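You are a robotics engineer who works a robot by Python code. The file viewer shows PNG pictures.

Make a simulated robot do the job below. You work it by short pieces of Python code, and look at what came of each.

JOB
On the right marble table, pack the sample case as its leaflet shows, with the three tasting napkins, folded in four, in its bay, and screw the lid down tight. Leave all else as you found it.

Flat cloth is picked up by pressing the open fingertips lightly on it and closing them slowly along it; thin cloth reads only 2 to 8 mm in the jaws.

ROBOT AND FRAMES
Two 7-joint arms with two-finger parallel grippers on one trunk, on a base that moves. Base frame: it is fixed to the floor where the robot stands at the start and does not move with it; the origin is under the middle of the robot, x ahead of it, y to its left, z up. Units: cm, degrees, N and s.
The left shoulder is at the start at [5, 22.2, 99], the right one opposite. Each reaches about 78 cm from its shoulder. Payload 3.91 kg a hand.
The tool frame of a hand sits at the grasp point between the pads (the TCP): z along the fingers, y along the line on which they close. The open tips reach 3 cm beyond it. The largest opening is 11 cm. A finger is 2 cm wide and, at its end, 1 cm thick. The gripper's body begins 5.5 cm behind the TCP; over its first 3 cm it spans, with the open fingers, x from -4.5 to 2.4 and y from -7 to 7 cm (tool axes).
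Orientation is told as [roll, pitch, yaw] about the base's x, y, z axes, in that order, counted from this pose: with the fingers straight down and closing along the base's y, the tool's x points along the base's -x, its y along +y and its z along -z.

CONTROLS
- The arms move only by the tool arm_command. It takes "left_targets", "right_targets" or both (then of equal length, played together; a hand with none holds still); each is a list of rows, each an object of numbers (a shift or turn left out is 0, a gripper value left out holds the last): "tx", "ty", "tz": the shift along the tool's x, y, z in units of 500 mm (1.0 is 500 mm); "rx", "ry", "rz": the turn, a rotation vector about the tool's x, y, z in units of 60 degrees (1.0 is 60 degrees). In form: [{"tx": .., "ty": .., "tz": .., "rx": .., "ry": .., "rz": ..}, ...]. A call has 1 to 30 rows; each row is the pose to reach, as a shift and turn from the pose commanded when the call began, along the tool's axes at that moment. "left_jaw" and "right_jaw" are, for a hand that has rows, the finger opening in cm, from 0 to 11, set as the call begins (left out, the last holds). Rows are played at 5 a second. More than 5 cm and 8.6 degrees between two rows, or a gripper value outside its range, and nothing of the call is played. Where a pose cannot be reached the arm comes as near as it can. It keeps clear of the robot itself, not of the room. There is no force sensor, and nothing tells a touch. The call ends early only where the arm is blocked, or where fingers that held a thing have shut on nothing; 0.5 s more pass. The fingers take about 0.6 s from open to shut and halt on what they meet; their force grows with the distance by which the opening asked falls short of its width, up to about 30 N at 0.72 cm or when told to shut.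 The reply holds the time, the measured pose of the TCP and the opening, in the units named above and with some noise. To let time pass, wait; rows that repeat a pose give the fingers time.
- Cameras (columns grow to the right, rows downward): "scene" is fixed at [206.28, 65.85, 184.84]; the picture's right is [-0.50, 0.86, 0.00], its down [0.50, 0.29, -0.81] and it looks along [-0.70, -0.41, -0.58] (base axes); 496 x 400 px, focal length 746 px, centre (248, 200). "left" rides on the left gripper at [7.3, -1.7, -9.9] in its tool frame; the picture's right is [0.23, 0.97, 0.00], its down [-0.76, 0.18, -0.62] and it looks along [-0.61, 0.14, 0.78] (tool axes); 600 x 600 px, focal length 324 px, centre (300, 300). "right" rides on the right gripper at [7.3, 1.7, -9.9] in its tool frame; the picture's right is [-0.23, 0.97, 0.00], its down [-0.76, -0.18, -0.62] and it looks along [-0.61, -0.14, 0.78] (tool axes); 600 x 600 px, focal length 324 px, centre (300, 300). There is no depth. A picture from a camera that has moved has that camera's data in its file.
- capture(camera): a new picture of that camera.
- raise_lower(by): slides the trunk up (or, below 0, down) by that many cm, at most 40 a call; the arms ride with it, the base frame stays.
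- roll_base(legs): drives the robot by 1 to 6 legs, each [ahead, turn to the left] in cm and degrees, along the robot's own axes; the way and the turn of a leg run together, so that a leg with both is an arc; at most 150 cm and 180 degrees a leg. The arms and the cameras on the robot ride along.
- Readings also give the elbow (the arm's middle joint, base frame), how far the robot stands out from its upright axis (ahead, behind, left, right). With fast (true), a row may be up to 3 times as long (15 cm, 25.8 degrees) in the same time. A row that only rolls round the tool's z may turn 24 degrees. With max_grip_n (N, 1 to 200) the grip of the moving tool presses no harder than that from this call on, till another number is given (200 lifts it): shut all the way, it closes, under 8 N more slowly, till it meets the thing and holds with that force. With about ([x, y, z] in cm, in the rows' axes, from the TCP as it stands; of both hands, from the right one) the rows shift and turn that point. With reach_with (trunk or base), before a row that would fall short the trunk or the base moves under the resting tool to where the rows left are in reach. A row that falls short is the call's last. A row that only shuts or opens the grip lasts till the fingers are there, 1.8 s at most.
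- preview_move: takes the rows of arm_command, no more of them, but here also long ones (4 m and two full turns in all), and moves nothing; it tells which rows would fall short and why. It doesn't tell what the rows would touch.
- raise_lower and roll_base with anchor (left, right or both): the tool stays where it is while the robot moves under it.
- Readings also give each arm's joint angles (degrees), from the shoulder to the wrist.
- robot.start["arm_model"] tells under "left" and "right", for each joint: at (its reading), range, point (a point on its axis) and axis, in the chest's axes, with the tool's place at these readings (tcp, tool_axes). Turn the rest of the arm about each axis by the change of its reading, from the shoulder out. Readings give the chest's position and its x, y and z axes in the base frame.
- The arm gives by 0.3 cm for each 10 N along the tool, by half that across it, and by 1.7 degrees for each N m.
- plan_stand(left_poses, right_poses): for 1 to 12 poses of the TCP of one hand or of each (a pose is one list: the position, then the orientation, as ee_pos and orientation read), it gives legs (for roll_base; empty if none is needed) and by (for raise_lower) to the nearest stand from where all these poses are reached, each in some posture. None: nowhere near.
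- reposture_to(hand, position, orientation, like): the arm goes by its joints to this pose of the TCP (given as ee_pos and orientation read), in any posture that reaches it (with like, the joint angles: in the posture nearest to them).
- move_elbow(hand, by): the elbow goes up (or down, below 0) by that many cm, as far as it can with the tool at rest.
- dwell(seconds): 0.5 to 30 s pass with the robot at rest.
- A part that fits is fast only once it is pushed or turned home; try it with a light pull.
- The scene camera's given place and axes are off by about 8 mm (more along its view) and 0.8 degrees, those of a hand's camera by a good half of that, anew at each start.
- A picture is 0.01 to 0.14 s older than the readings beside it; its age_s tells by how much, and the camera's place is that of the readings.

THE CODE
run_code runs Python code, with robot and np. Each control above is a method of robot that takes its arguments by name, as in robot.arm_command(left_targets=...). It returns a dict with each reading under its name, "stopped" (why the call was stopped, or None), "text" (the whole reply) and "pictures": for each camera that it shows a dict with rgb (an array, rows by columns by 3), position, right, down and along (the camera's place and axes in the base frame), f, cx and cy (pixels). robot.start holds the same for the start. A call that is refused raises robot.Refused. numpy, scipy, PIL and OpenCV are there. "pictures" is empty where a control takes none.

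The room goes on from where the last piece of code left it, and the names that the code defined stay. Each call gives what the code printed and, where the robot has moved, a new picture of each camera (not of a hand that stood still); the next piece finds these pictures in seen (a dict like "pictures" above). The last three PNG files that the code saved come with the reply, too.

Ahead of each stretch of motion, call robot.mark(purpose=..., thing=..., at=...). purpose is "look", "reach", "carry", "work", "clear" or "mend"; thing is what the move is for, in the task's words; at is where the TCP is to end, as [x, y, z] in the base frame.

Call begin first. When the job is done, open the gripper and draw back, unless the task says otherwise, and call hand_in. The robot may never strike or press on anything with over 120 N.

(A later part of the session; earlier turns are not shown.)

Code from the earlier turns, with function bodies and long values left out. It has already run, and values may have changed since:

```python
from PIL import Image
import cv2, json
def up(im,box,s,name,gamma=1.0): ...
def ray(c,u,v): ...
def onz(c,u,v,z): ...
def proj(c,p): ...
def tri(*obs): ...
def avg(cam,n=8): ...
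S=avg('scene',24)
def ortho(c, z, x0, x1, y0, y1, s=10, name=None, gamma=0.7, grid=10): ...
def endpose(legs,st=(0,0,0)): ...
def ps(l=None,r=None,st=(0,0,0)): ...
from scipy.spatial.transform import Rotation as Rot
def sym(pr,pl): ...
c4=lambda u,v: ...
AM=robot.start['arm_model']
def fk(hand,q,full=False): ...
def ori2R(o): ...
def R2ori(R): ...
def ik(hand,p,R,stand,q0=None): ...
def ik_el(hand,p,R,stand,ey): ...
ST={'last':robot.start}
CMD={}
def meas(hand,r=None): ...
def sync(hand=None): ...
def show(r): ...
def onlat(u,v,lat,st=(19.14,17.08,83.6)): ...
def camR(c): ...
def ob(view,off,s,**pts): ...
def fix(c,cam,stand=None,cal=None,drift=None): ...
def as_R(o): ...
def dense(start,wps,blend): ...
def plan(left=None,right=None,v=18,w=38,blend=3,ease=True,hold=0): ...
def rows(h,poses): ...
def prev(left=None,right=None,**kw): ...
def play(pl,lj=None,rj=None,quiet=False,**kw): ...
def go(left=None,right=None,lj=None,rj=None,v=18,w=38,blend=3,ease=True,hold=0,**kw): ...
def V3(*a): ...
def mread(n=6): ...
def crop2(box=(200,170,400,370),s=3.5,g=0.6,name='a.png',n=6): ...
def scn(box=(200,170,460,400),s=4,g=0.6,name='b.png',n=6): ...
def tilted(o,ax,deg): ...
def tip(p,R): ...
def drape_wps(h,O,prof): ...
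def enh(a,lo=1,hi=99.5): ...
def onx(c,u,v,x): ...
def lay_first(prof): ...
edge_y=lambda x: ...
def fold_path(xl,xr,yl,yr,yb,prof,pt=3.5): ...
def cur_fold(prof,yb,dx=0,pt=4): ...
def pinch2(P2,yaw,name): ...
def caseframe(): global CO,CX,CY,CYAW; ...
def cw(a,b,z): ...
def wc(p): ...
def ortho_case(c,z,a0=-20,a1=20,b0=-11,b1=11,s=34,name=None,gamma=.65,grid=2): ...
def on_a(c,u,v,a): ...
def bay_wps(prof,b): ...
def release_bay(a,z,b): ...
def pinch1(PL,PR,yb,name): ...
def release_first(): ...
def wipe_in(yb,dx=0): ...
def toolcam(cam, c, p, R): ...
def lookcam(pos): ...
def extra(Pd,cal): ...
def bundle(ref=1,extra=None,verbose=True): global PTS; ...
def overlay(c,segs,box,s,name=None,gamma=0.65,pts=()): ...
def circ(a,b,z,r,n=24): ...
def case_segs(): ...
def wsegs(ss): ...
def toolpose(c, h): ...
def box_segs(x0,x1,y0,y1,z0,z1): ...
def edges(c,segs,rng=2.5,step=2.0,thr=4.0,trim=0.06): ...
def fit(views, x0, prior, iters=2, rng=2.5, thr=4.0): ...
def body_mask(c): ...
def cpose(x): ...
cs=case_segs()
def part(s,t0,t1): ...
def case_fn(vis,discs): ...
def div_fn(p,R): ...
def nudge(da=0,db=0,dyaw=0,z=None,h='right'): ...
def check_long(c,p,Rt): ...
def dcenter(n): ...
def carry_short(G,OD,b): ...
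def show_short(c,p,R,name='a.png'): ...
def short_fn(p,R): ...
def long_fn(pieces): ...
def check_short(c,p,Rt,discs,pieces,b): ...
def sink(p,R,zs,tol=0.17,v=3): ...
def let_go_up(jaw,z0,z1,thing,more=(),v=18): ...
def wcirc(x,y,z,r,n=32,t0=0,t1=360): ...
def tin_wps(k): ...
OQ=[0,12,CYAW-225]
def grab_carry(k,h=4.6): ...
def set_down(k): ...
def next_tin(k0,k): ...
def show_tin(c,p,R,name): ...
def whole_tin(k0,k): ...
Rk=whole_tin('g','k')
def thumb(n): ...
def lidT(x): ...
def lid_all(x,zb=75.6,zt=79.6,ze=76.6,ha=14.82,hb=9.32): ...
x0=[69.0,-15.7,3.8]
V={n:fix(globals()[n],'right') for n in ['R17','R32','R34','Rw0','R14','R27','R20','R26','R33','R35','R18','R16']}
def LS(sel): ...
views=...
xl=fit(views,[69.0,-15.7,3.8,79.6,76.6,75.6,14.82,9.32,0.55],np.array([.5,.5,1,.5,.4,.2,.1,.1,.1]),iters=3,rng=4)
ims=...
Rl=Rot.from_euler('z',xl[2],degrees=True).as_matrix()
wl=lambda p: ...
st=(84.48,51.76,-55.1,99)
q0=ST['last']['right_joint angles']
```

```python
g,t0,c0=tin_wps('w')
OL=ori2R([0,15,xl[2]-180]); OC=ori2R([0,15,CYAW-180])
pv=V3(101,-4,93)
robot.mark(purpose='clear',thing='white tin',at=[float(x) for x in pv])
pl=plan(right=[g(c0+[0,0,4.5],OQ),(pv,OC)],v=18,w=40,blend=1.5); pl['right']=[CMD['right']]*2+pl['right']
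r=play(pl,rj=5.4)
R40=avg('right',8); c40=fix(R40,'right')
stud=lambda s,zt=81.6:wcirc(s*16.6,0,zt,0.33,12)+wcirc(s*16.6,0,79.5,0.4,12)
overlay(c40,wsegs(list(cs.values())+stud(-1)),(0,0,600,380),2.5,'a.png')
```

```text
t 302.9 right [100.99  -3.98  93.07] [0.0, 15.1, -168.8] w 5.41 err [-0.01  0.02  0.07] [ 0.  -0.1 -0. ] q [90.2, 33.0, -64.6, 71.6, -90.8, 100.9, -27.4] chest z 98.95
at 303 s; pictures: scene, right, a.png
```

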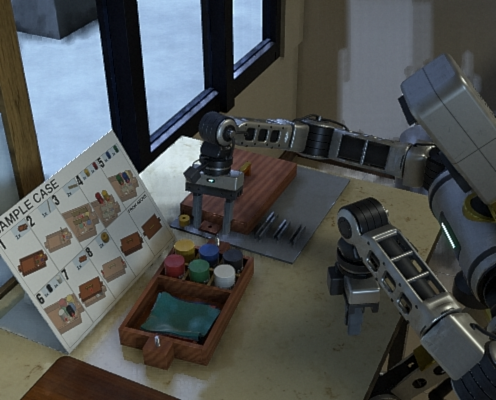

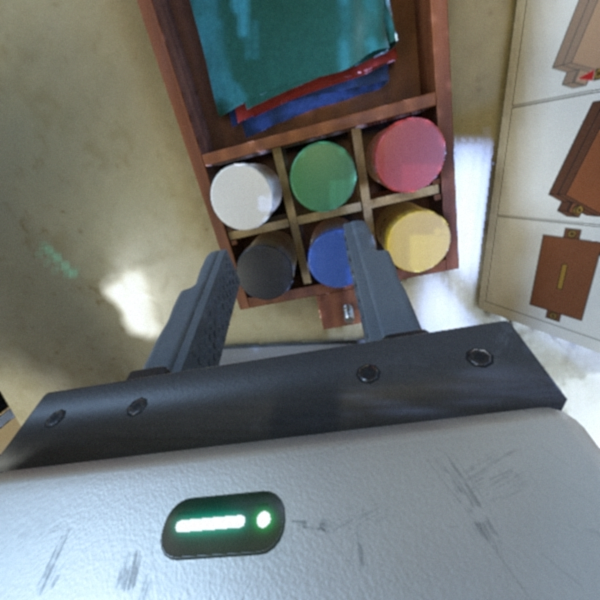

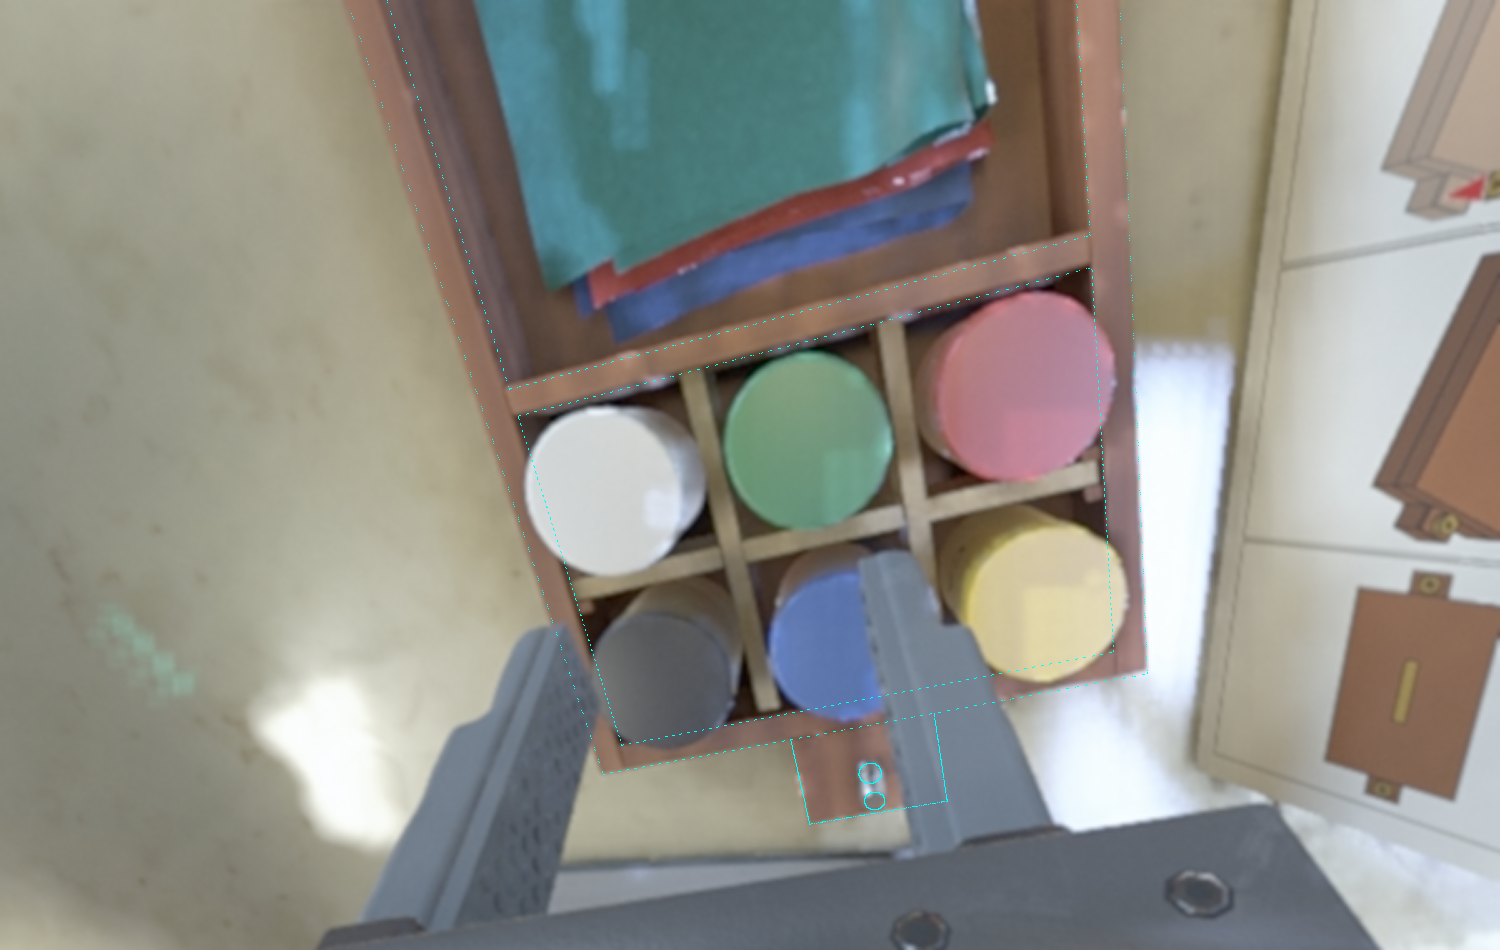

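```python
def CF(sel,studs=()):
    def fn(x):
        Rz=Rot.from_euler('z',x[3],degrees=True).as_matrix(); T=lambda q: cw(*(Rz@np.array(q,float)+x[:3]))
        ss=[part(cs[k[0]],k[1],k[2]) if isinstance(k,tuple) else cs[k] for k in sel]
        for s in studs: ss+=wcirc(s*16.6,0,81.6,0.33,12)
        return [(T(a),T(b)) for a,b in ss]
    return fn
print(cs)
f40=CF(['out_near','out_far','part1','part2','bay_near','bay_far',('out_end1',0,.2),('out_end1',.6,1),'ear1n',('ear1o',.5,1)])
x40=fit([(c40,f40)],[0,0,0,0],np.array([.3,.3,.1,.5]))
cK=fix(Rk,'right'); xK=fit([(cK,CF(['out_near','part1','part2','ear1n','ear1f','ear1o','out_end1','bay_near']))],[0,0,0,0],np.array([.3,.3,.1,.5]))
for zt in (81.4,81.6,81.8): print(zt,wc(onz(cK,420+52.2,180+42.6,zt)))
S40=avg('scene',16); s40=fix(S40,'scene')
overlay(s40,wsegs(list(cs.values())+stud(1)),(110,230,265,375),8,'a.png')
```

```text
{'out_near': ((-14.82, 9.32, 79.47), (14.82, 9.32, 79.47)), 'out_far': ((-14.82, -9.32, 79.47), (14.82, -9.32, 79.47)), 'out_end1': ((-14.82, 9.32, 79.47), (-14.82, -9.32, 79.47)), 'out_end2': ((14.82, 9.32, 79.47), (14.82, -9.32, 79.47)), 'in_near': ((-13.86, 8.32, 79.47), (-2.88, 8.32, 79.47)), 'in_far': ((-13.86, -8.32, 79.47), (-2.88, -8.32, 79.47)), 'in_end1': ((-13.86, 8.32, 79.47), (-13.86, -8.32, 79.47)), 'part1': ((-2.88, 8.32, 79.47), (-2.88, -8.32, 79.47)), 'part2': ((-2.12, 8.32, 79.47), (-2.12, -8.32, 79.47)), 'bay_near': ((-2.12, 8.32, 79.47), (13.86, 8.32, 79.47)), 'bay_far': ((-2.12, -8.32, 79.47), (13.86, -8.32, 79.47)), 'in_end2': ((13.86, 8.32, 79.47), (13.86, -8.32, 79.47)), 'ear1n': ((-18.2, 2.46, 79.47), (-14.82, 2.46, 79.47)), 'ear1f': ((-18.2, -2.46, 79.47), (-14.82, -2.46, 79.47)), 'ear1o': ((-18.2, 2.46, 79.47), (-18.2, -2.46, 79.47)), 'ear2n': ((18.2, 2.46, 79.47), (14.82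, 2.46, 79.47)), 'ear2f': ((18.2, -2.46, 79.47), (14.82, -2.46, 79.47)), 'ear2o': ((18.2, 2.46, 79.47), (18.2, -2.46, 79.47))}
n 791 median |e| px 0.21 x [0.103 0.073 0.149 0.201]
n 766 median |e| px 0.28 x [0.076 0.064 0.043 0.275]
81.4 [-1.663e+01 -4.000e-02  8.140e+01]
81.6 [-1.653e+01 -3.000e-02  8.160e+01]
81.8 [-1.643e+01 -2.000e-02  8.180e+01]
at 303 s; pictures: a.png
```

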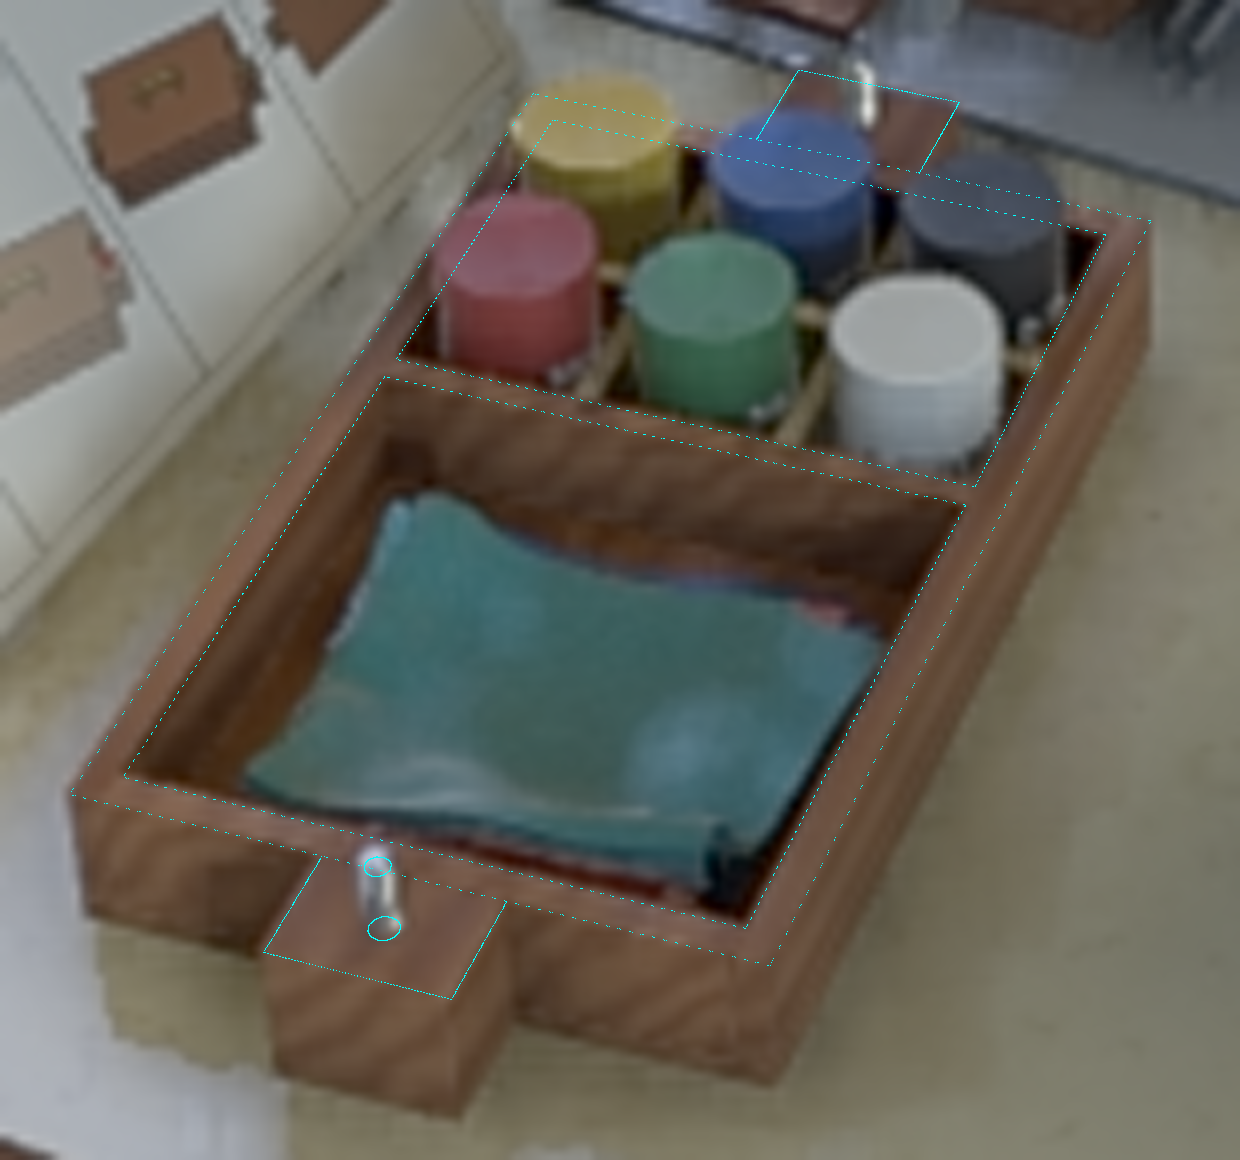

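```python
fS=CF(['out_near','out_far','out_end2','bay_near','bay_far','in_end2','part2','ear2n','ear2f','ear2o'])
xS=fit([(s40,fS)],[0,0,0,0],np.array([.3,.3,.02,.5]),rng=1.5,thr=3)
HB=V3(xl[0],xl[1],82.65)
pg=HB-1.2*OL[:,2]
robot.mark(purpose='reach',thing='lid handle',at=[float(x) for x in pg])
r=go(right=[(pg+[2,0.5,7],OL),(pg+[0,0,3.5],OL),(pg,OL)],rj=4.0,v=22,blend=2.0)
R41=avg('right',8); c41=fix(R41,'right')
def lid_m(x): 
    T=lidT(x); ss=box_segs(-14.82,14.82,-9.35,9.35,79.56,79.56)+box_segs(-5,5,-.7,.7,82.15,83.15)
    return [(T(a),T(b)) for a,b in ss]
overlay(c41,lid_m(xl),(0,0,600,400),2.5,'a.png')
```

```text
n 261 median |e| px 0.15 x [ 0.709  0.348  0.851 -0.123]
t 305.5 right [ 68.7  -15.86  83.74] [0.1, 15.0, -176.5] w 3.91 err [-0.02  0.03 -0.07] [-0.1 -0.  -0.1] q [74.7, 70.9, -60.8, 65.2, -87.1, 94.9, -64.9] chest z 98.95
at 305 s; pictures: scene, right, a.png
```

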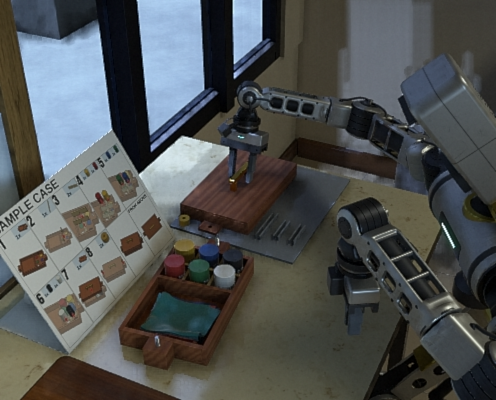

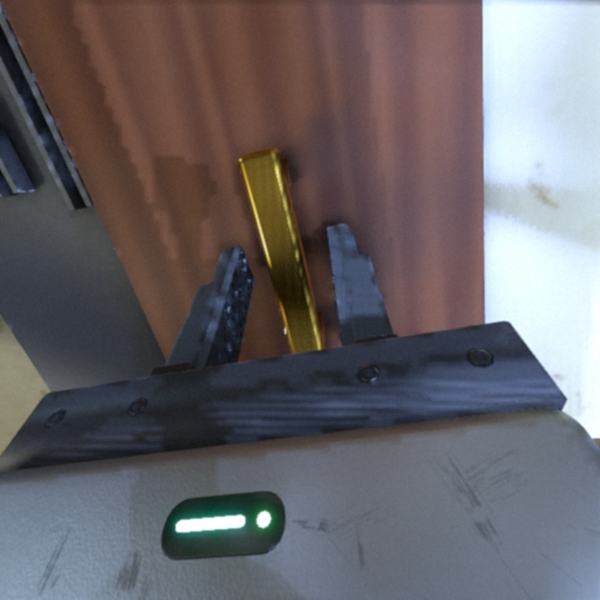

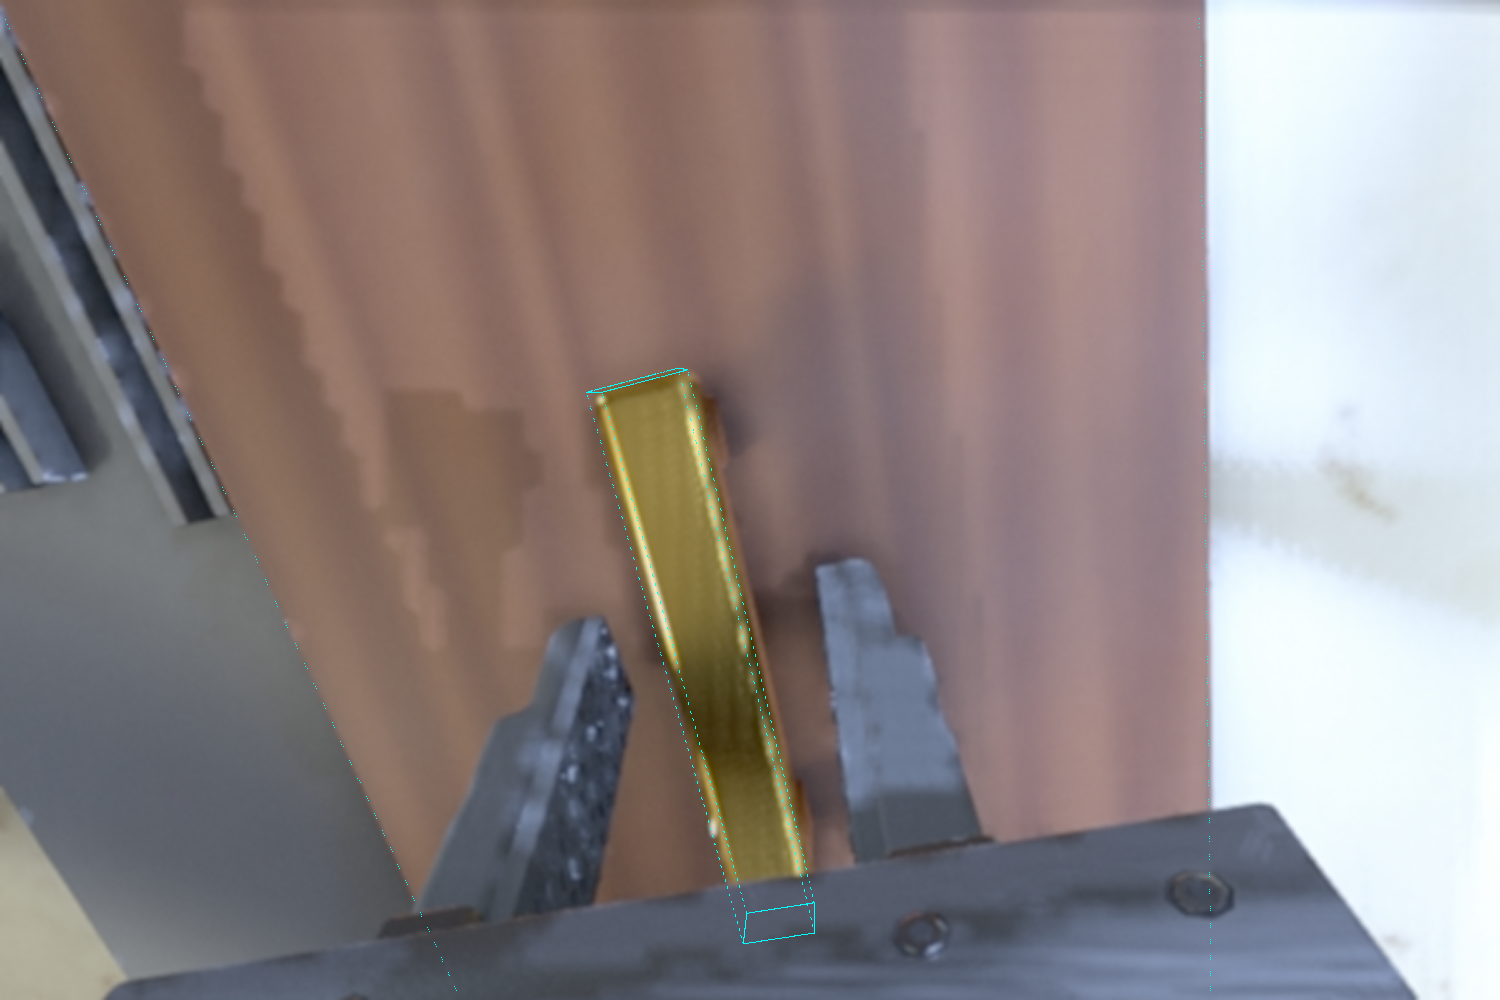

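```python
def lid_fn(x):  # x: a, b, z shift in lid axes, yaw, pitch, roll ; about the handle centre
    Rz=Rl@Rot.from_euler('zyx',x[3:6],degrees=True).as_matrix(); o=V3(0,0,82.65)
    T=lambda q: Rz@(np.array(q,float)-o)+HB+Rl@np.array(x[:3])
    ss=[((-4.5,9.35,79.56),(9.5,9.35,79.56)),((-4,-9.35,79.56),(9,-9.35,79.56))]
    return [(T(a),T(b)) for a,b in ss]
x41=fit([(c41,lid_fn)],np.zeros(6),np.array([1e-4,.3,.3,.5,1e-4,1e-4]))
r=go(right=[CMD['right']],rj=0,max_grip_n=200,hold=1)
R42=avg('right',8); c42=fix(R42,'right')
x42=fit([(c42,lid_fn)],np.zeros(6),np.array([1e-4,.3,.3,.5,1e-4,1e-4]))
print(toolpose(R41,'right')[0],R2ori(toolpose(R41,'right')[1]),toolpose(R42,'right')[0],R2ori(toolpose(R42,'right')[1]))
overlay(c42,lid_m(xl),(150,100,450,380),4,'a.png')
```

```text
n 266 median |e| px 0.09 x [ 0.    -0.065  0.049 -0.062 -0.    -0.   ]
t 306.2 right [ 68.67 -15.86  83.78] [0.1, 15.0, -176.5] w 1.56 err [-0.05  0.03 -0.03] [-0.1 -0.  -0.1] q [74.8, 70.9, -60.8, 65.2, -87.1, 95.0, -64.9] chest z 98.95
n 298 median |e| px 0.13 x [ 0.     0.036  0.05  -0.111 -0.     0.   ]
[ 68.72606256 -15.92668016  83.75721943] [ 1.13898484e-01  1.50211801e+01 -1.76539652e+02] [ 68.69891093 -15.91935658  83.80090163] [ 6.74604944e-02  1.49904345e+01 -1.76534751e+02]
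at 306 s; pictures: scene, right, a.png
```

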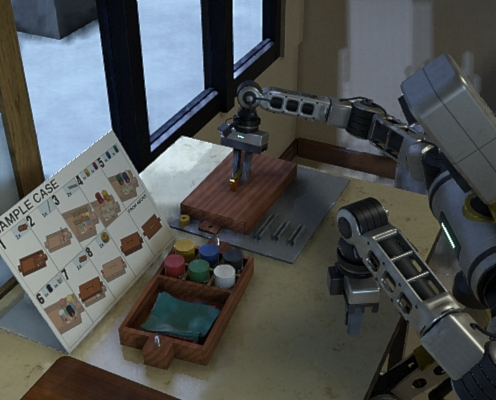

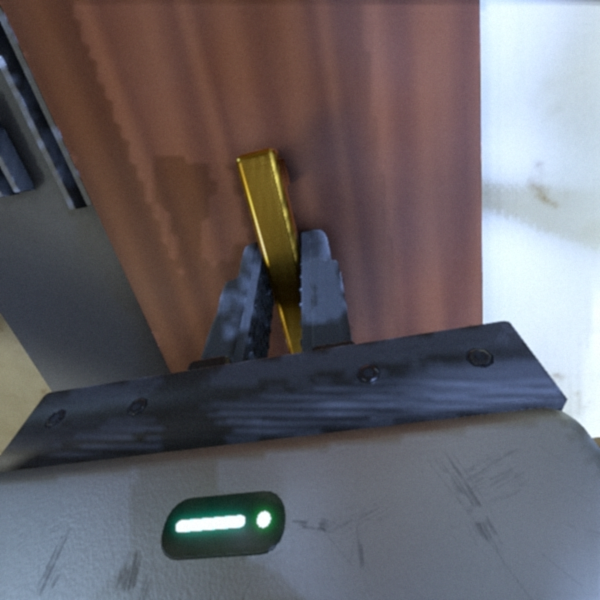

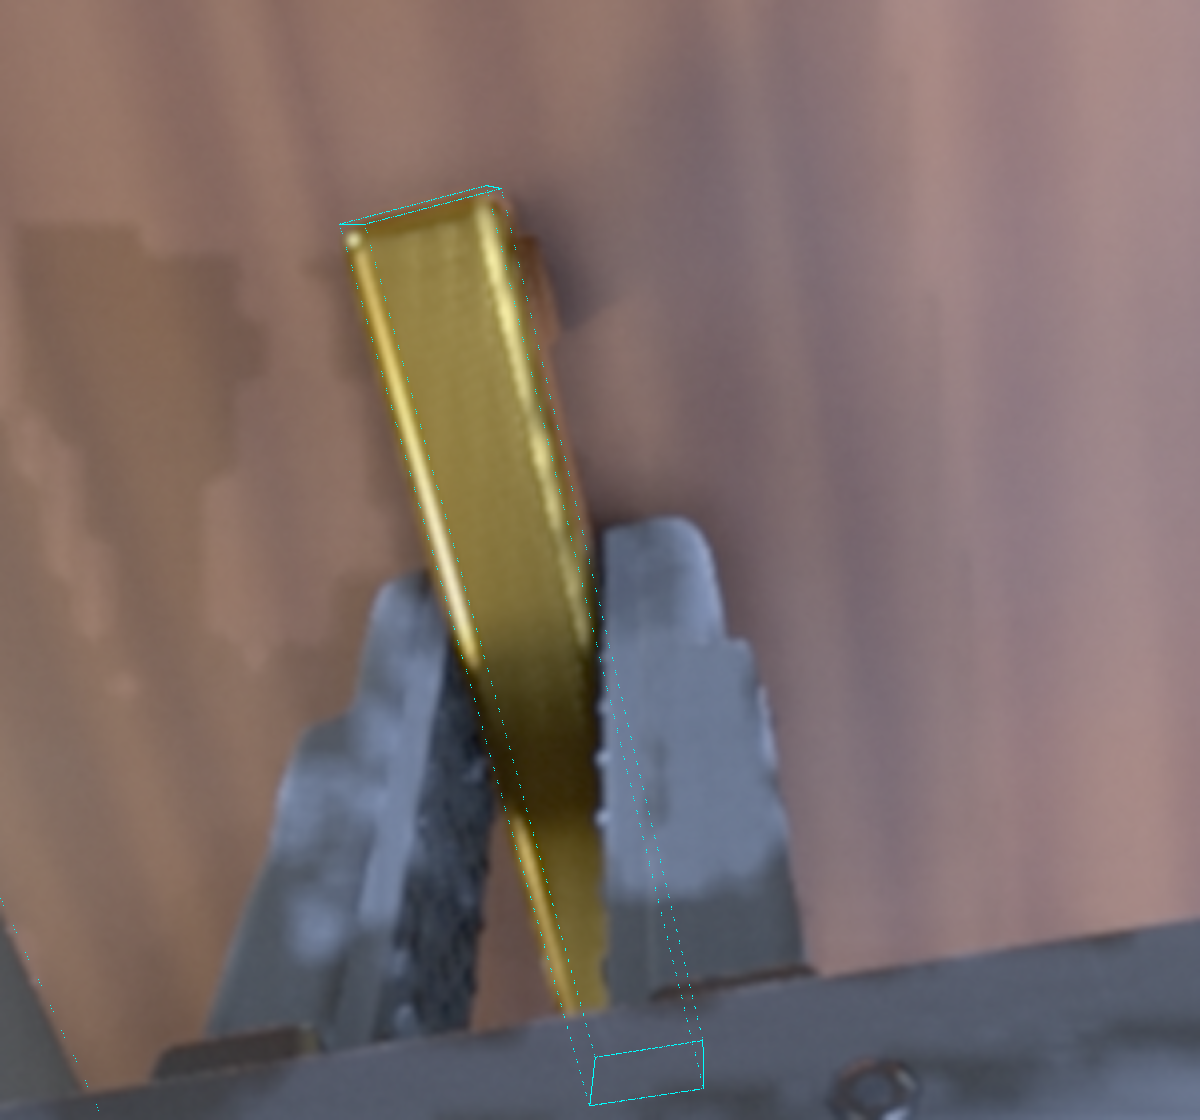

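```python
A=onz(c40,479,306,75.0); B=onz(c40,517,2,75.0); print(A,B, onz(s40,69,353,75.0), onz(s40,176,237,75.0))
print(tri((s40,150,196),(c40,600,346)))
d=(B-A)/np.linalg.norm(B-A)
# top-left corner: on the plane through A normal to d
o,dr=ray(s40,113,130); t=((A-o)@d)/(dr@d); print('top',o+dr*t)
o,dr=ray(c40,599,346); t=((A-o)@d)/(dr@d); print('side',o+dr*t)
up(S40['rgb'],(0,110,260,380),5,'a.png',0.7)
```

```text
[ 92.0256659  -20.84923718  75.        ] [115.56531568 -19.0740538   75.        ] [133.20246651 -18.42941012  75.        ] [ 91.27674404 -21.03365731  75.        ]
(array([ 93.87, -24.79,  86.21]), [1.21, 1.21])
top [ 93.0986417  -35.07733045 101.61891141]
side [ 92.41872964 -26.06142144  82.98935009]
at 306 s; pictures: a.png
```

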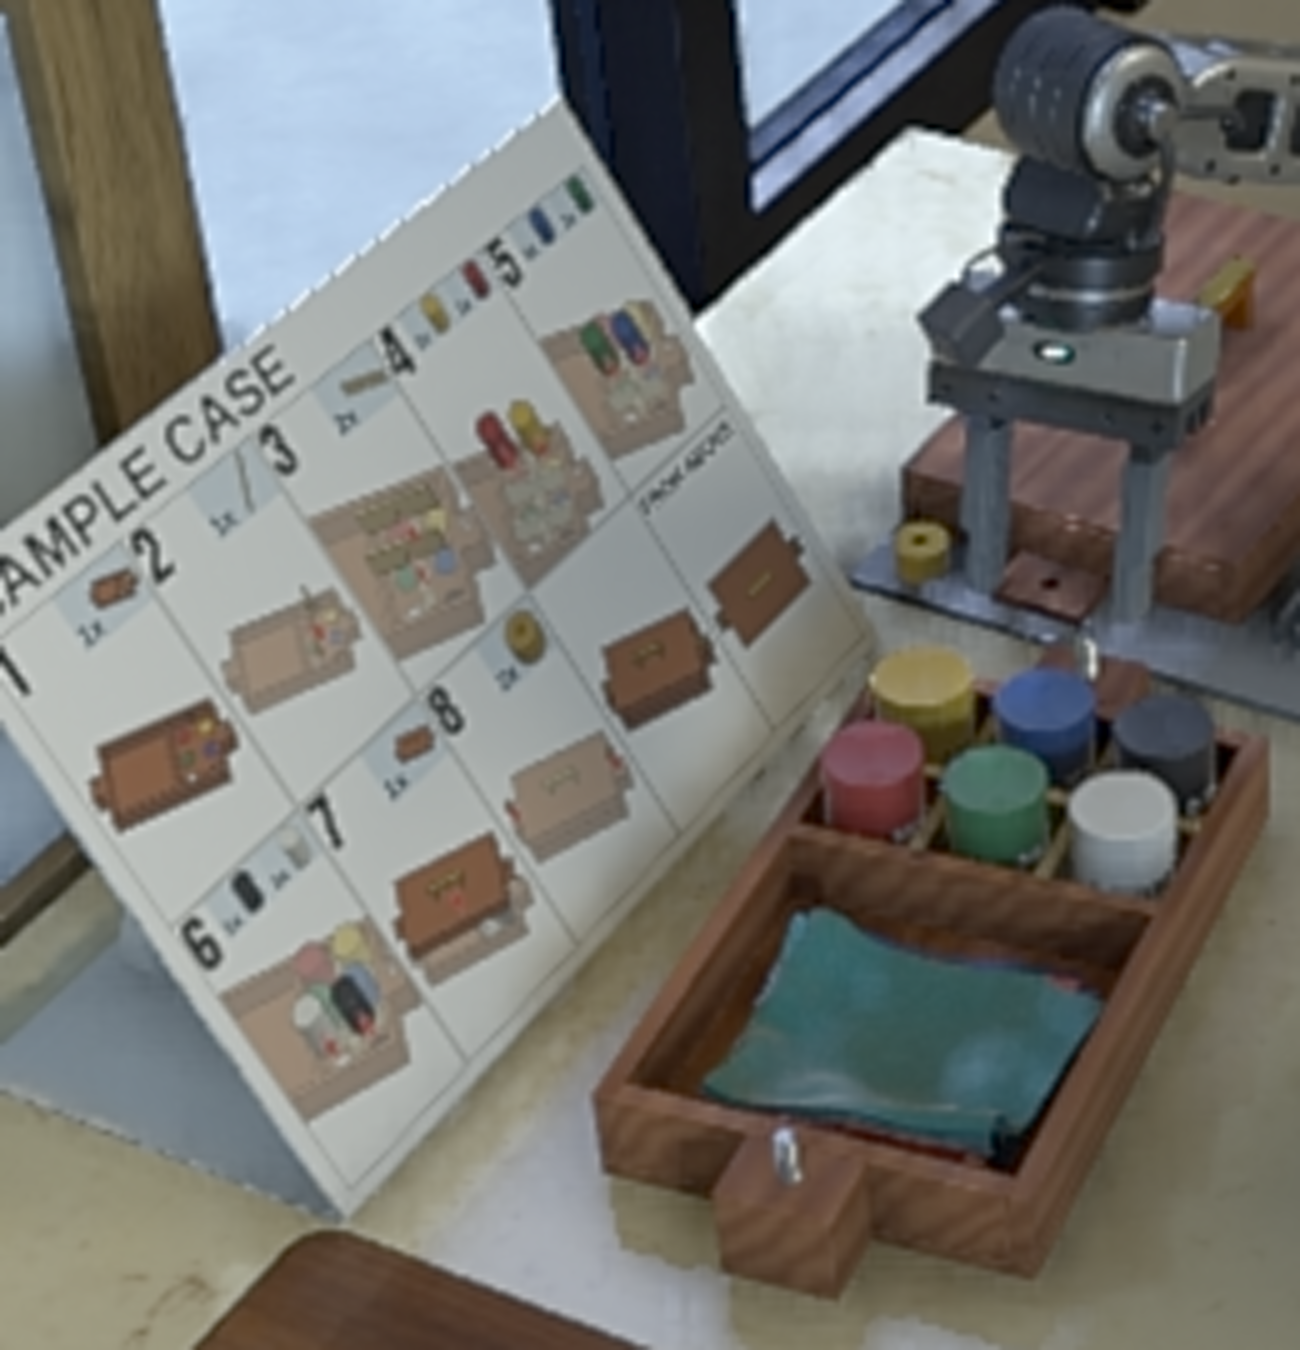

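```python
pT,RT=toolpose(R42,'right')
Rlid=Rot.from_euler('z',xl[2]+x42[3],degrees=True).as_matrix(); plid=V3(xl[0],xl[1],75.68)+Rl@[0,x42[1],0]
LID={'R':RT.T@Rlid,'p':RT.T@(plid-pT)}   # lid's bottom centre in the tool frame
def lid_pose(da,db,dyaw,zb,pitch=0):
    Rw_=Rot.from_euler('z',CYAW+dyaw,degrees=True).as_matrix()@Rot.from_euler('y',pitch,degrees=True).as_matrix(); R=Rw_@LID['R'].T
    return cw(da,db,zb)-R@LID['p'],R
CASE=[0.08,0.07,0.2]
ph,Rh=lid_pose(*CASE,82.6); print(ph,R2ori(Rh))
p0,R0_=CMD['right']
robot.mark(purpose='carry',thing='lid onto the case',at=[float(x) for x in lid_pose(*CASE,79.5)[0]])
r=go(right=[(p0+[0,0,4.5],R0_),(p0+[5,3.5,9.0],R0_),lid_pose(*CASE,84.8),(ph,Rh)],v=17,blend=2.0,hold=1)
R43=avg('right',8); c43=fix(R43,'right'); S43=avg('scene',16); s43=fix(S43,'scene')
def lid_now(Rp):
    p,R=toolpose(Rp,'right'); return p+R@LID['p'],R@LID['R']
def lid_segs(p,R):
    ss=box_segs(-14.82,14.82,-9.35,9.35,0,3.88)+box_segs(-5,5,-.8,.8,6.4,7.4)
    for s in (1,-1): ss+=box_segs(s*14.82,s*18.2,-2.46,2.46,0,0.88)+wcirc(s*16.6,0,0.88,0.52,12)
    return [(p+R@np.array(a),p+R@np.array(b)) for a,b in ss]
pl_,Rl_=lid_now(R43); print(wc(pl_),Rot.from_matrix(Rl_).as_euler('zyx',degrees=True))
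overlay(c43,lid_segs(pl_,Rl_),(0,0,600,400),2.2,'a.png')
overlay(s43,lid_segs(pl_,Rl_)+wsegs(stud(1)),(105,200,265,375),7,'b.png')
```

```text
[109.80230192  -4.42959262  90.72090163] [ 6.74604944e-02  1.49904345e+01 -1.68597832e+02]
t 310.0 right [109.85  -4.47  90.64] [0.3, 15.0, -168.5] w 1.56 err [ 0.05 -0.04 -0.08] [-0.2 -0.1  0. ] q [91.7, 15.5, -67.9, 49.1, -95.7, 95.3, -33.4] chest z 99.02
[ 1.400e-01 -7.000e-02  8.254e+01] [11.42588331 -0.01552035 -0.22189159]
at 310 s; pictures: scene, right, a.png, b.png
```

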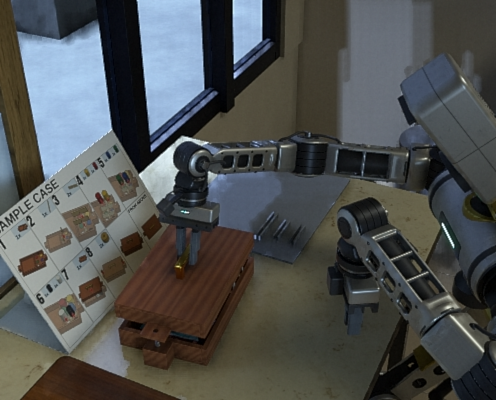

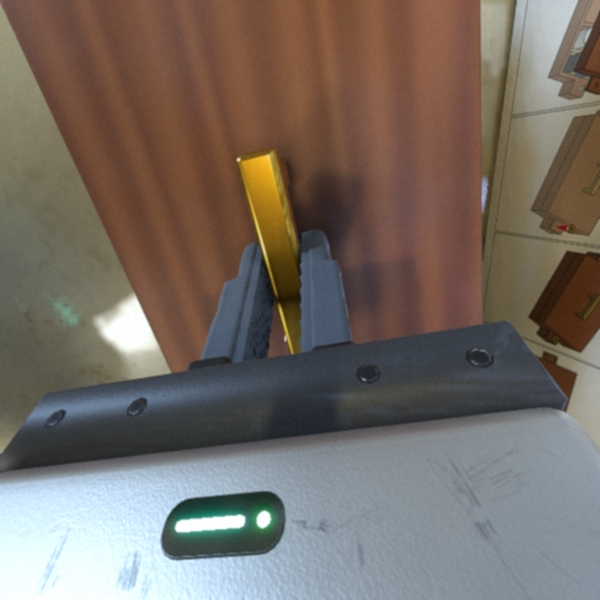

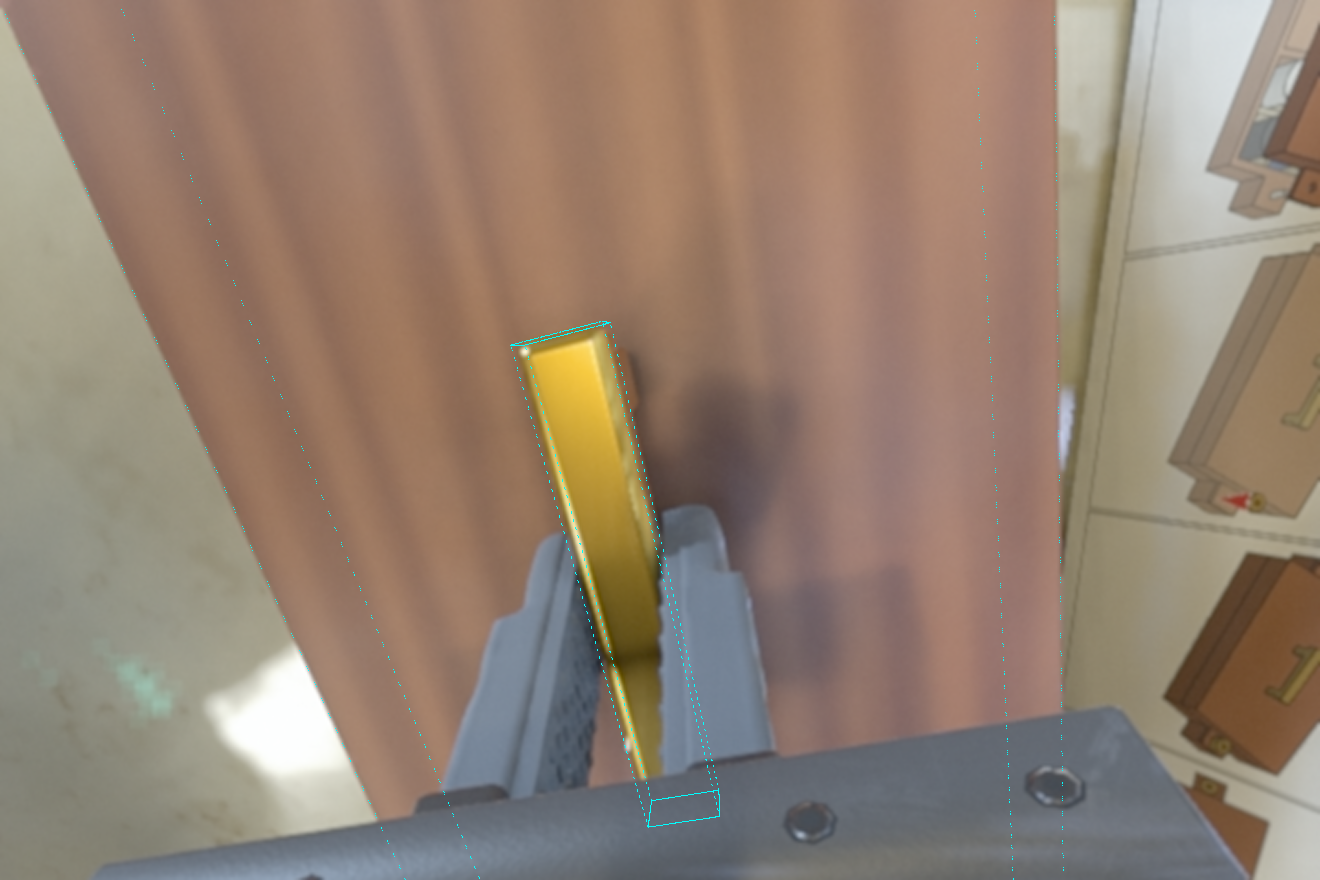

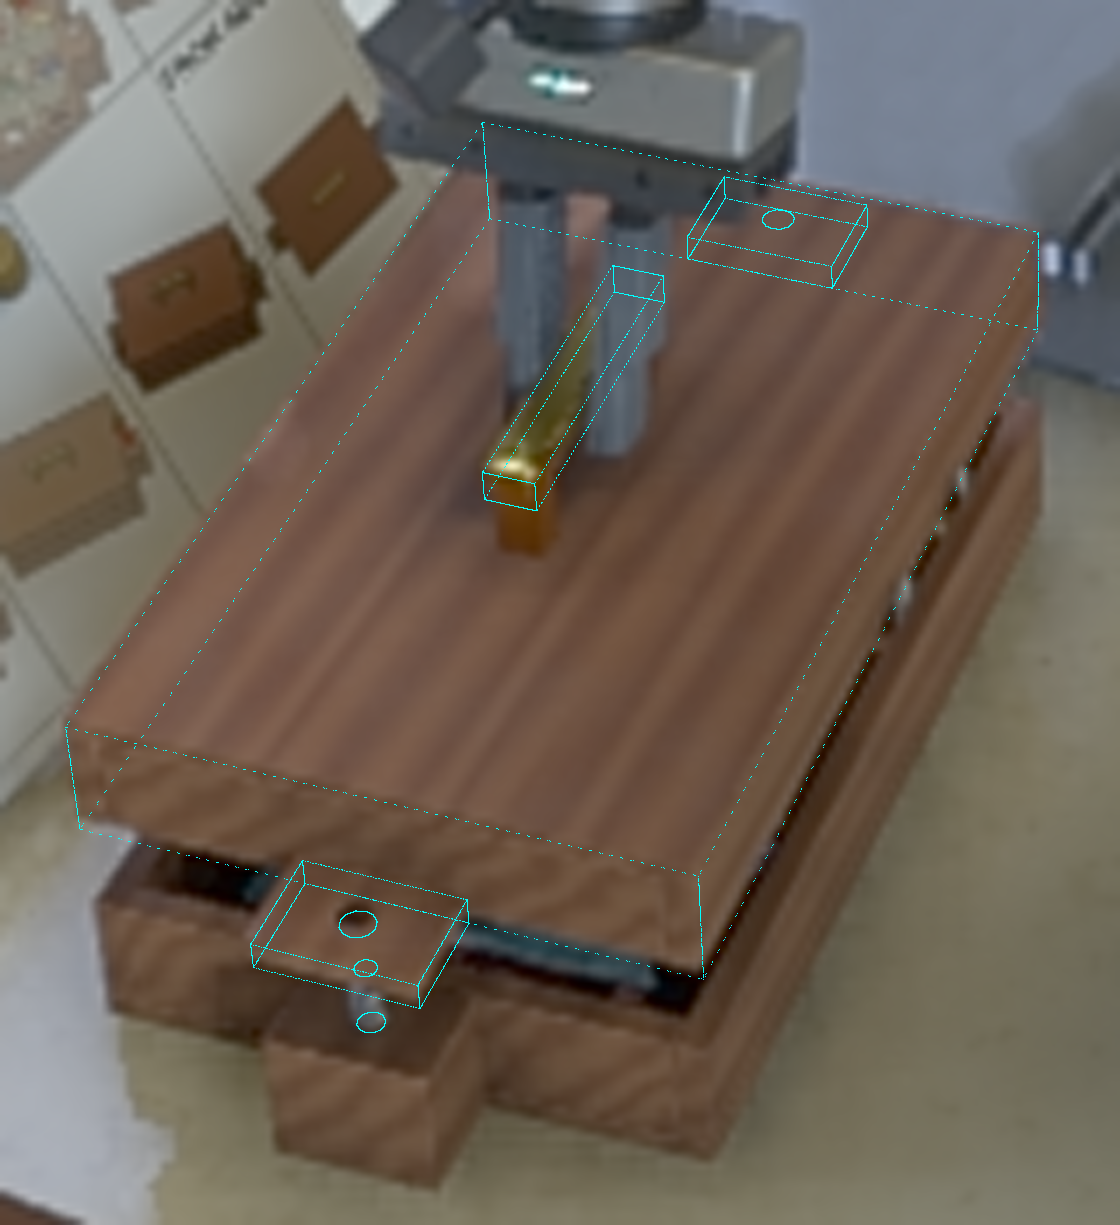

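```python
def BOX(ss,z0):
    def fn(x):
        Rz=Rot.from_euler('z',x[2],degrees=True).as_matrix(); T=lambda q: cw(*(Rz@np.array(q,float)+[x[0],x[1],z0]))
        return [(T(a),T(b)) for a,b in ss]
    return fn
ha,hb=14.82,9.33
cse=[((-10,-hb,4.47),(ha,-hb,4.47)),((-ha,hb,0),(ha,hb,0)),((ha,3,0),(ha,hb,0)),((ha,-hb,0),(ha,-3.5,0)),((ha,-hb,0),(ha,-hb,4.47)),((-ha,hb,0),(-ha,hb,4.47)),
     ((18.2,-2.46,0),(18.2,2.46,0)),((18.2,-2.46,0),(18.2,-2.46,4.47)),((-ha,hb,4.47),(ha,hb,4.47)),((ha,-hb,4.47),(ha,hb,4.47)),((-ha,5,4.47),(-ha,hb,4.47))]
xc=fit([(s40,BOX(cse,75.0))],[0,0,0],np.array([.3,.3,.5]),rng=1.8,thr=3)
lds=[((-10,-hb,3.88),(ha,-hb,3.88)),((-ha,hb,0),(ha,hb,0)),((ha,3,0),(ha,hb,0)),((ha,-hb,0),(ha,-3.5,0)),((ha,-hb,0),(ha,-hb,3.88)),((-ha,hb,0),(-ha,hb,3.88)),
     ((18.2,-2.46,0),(18.2,2.46,0)),((-ha,hb,3.88),(ha,hb,3.88)),((ha,-hb,3.88),(ha,hb,3.88)),((-ha,1,3.88),(-ha,hb,3.88))]
for z in (82.44,82.54,82.64): xd=fit([(s43,BOX(lds,z))],[0,0,0],np.array([.3,.3,.5]),rng=1.8,thr=3)
# leaflet plane
upv=V3(93.1,-35.08,101.62)-A; upv-=d*(upv@d); upv/=np.linalg.norm(upv)
def leaf(c,s=20,u=(8,24),v=(-0.5,7)):
    U,Vv=np.meshgrid(np.arange(*u,1/s),np.arange(*v,1/s)); P_=A+U[...,None]*d+Vv[...,None]*upv
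    uv=proj(c,P_).astype(np.float32); return cv2.remap(c['rgb'].astype(np.float32),uv[...,0]-.5,uv[...,1]-.5,cv2.INTER_CUBIC)
a1,a2=leaf(c40,40,(4,30)),leaf(c43,40,(4,30))
Image.fromarray(np.clip(np.vstack([a1,a2,np.dstack([a1.mean(2),a2.mean(2),a2.mean(2)])])*1.4,0,255).astype(np.uint8)).save('a.png')
```

```text
n 251 median |e| px 0.25 x [-0.038 -0.025 -0.185]
n 249 median |e| px 0.25 x [-0.191 -0.185 -0.302]
n 251 median |e| px 0.25 x [-0.093 -0.139 -0.33 ]
n 246 median |e| px 0.24 x [ 0.003 -0.104 -0.277]
at 310 s; pictures: a.png
```

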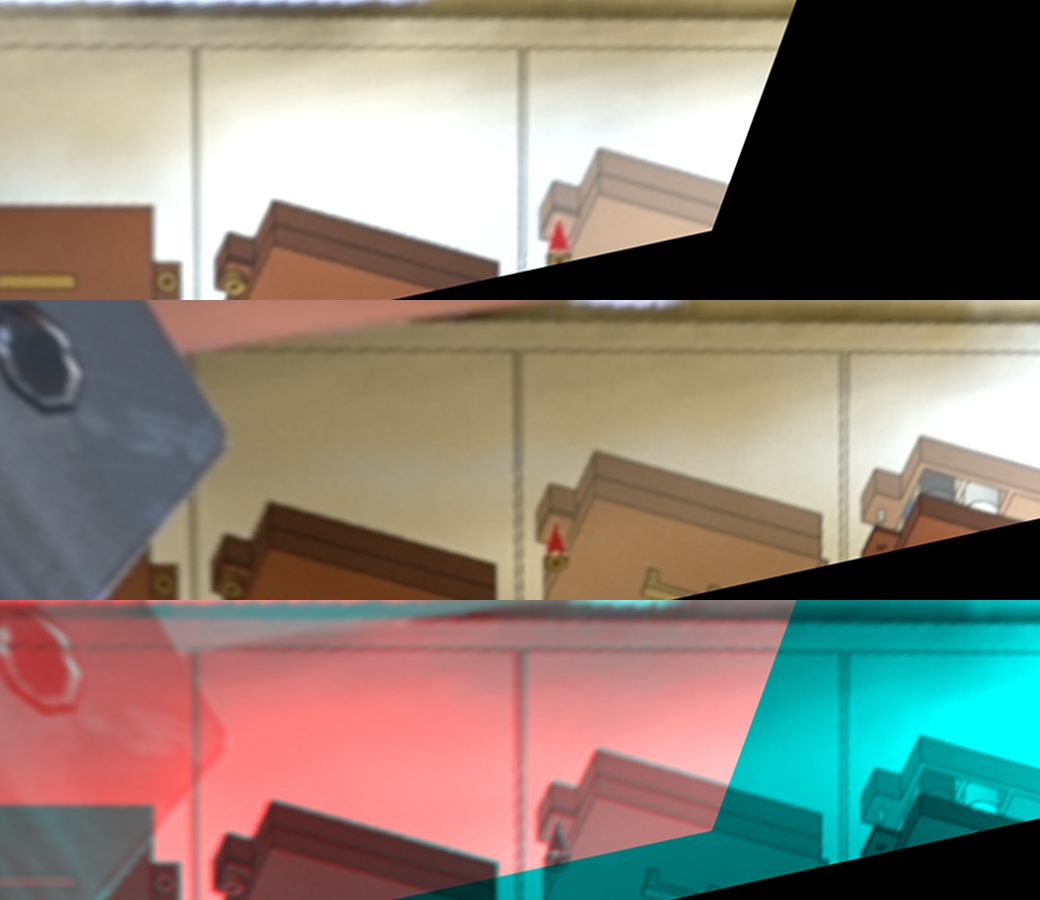

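```python
CL=[0.08,0.19,0.27]
r=play({'right':[lid_pose(*CL,z) for z in (82.35,82.05,81.75,81.45,81.15,80.9)]})
R44=avg('right',6); c44=fix(R44,'right'); S44=avg('scene',10); s44=fix(S44,'scene')
pl_,Rl_=lid_now(R44); print(wc(pl_),Rot.from_matrix(Rl_).as_euler('zyx',degrees=True))
overlay(c44,lid_segs(pl_,Rl_),(0,0,600,400),2.2,'a.png')
overlay(s44,lid_segs(pl_,Rl_)[:12],(105,200,265,375),7,'b.png')
```

```text
t 311.5 right [109.82  -4.3   89.01] [0.3, 14.9, -168.5] w 1.56 err [ 0.04  0.01 -0.01] [-0.2  0.  -0. ] q [89.8, 16.5, -68.3, 51.2, -96.0, 93.9, -32.7] chest z 99.02
[ 0.13  0.1  80.91] [11.44884048  0.01716517 -0.20081643]
at 312 s; pictures: scene, right, a.png, b.png
```

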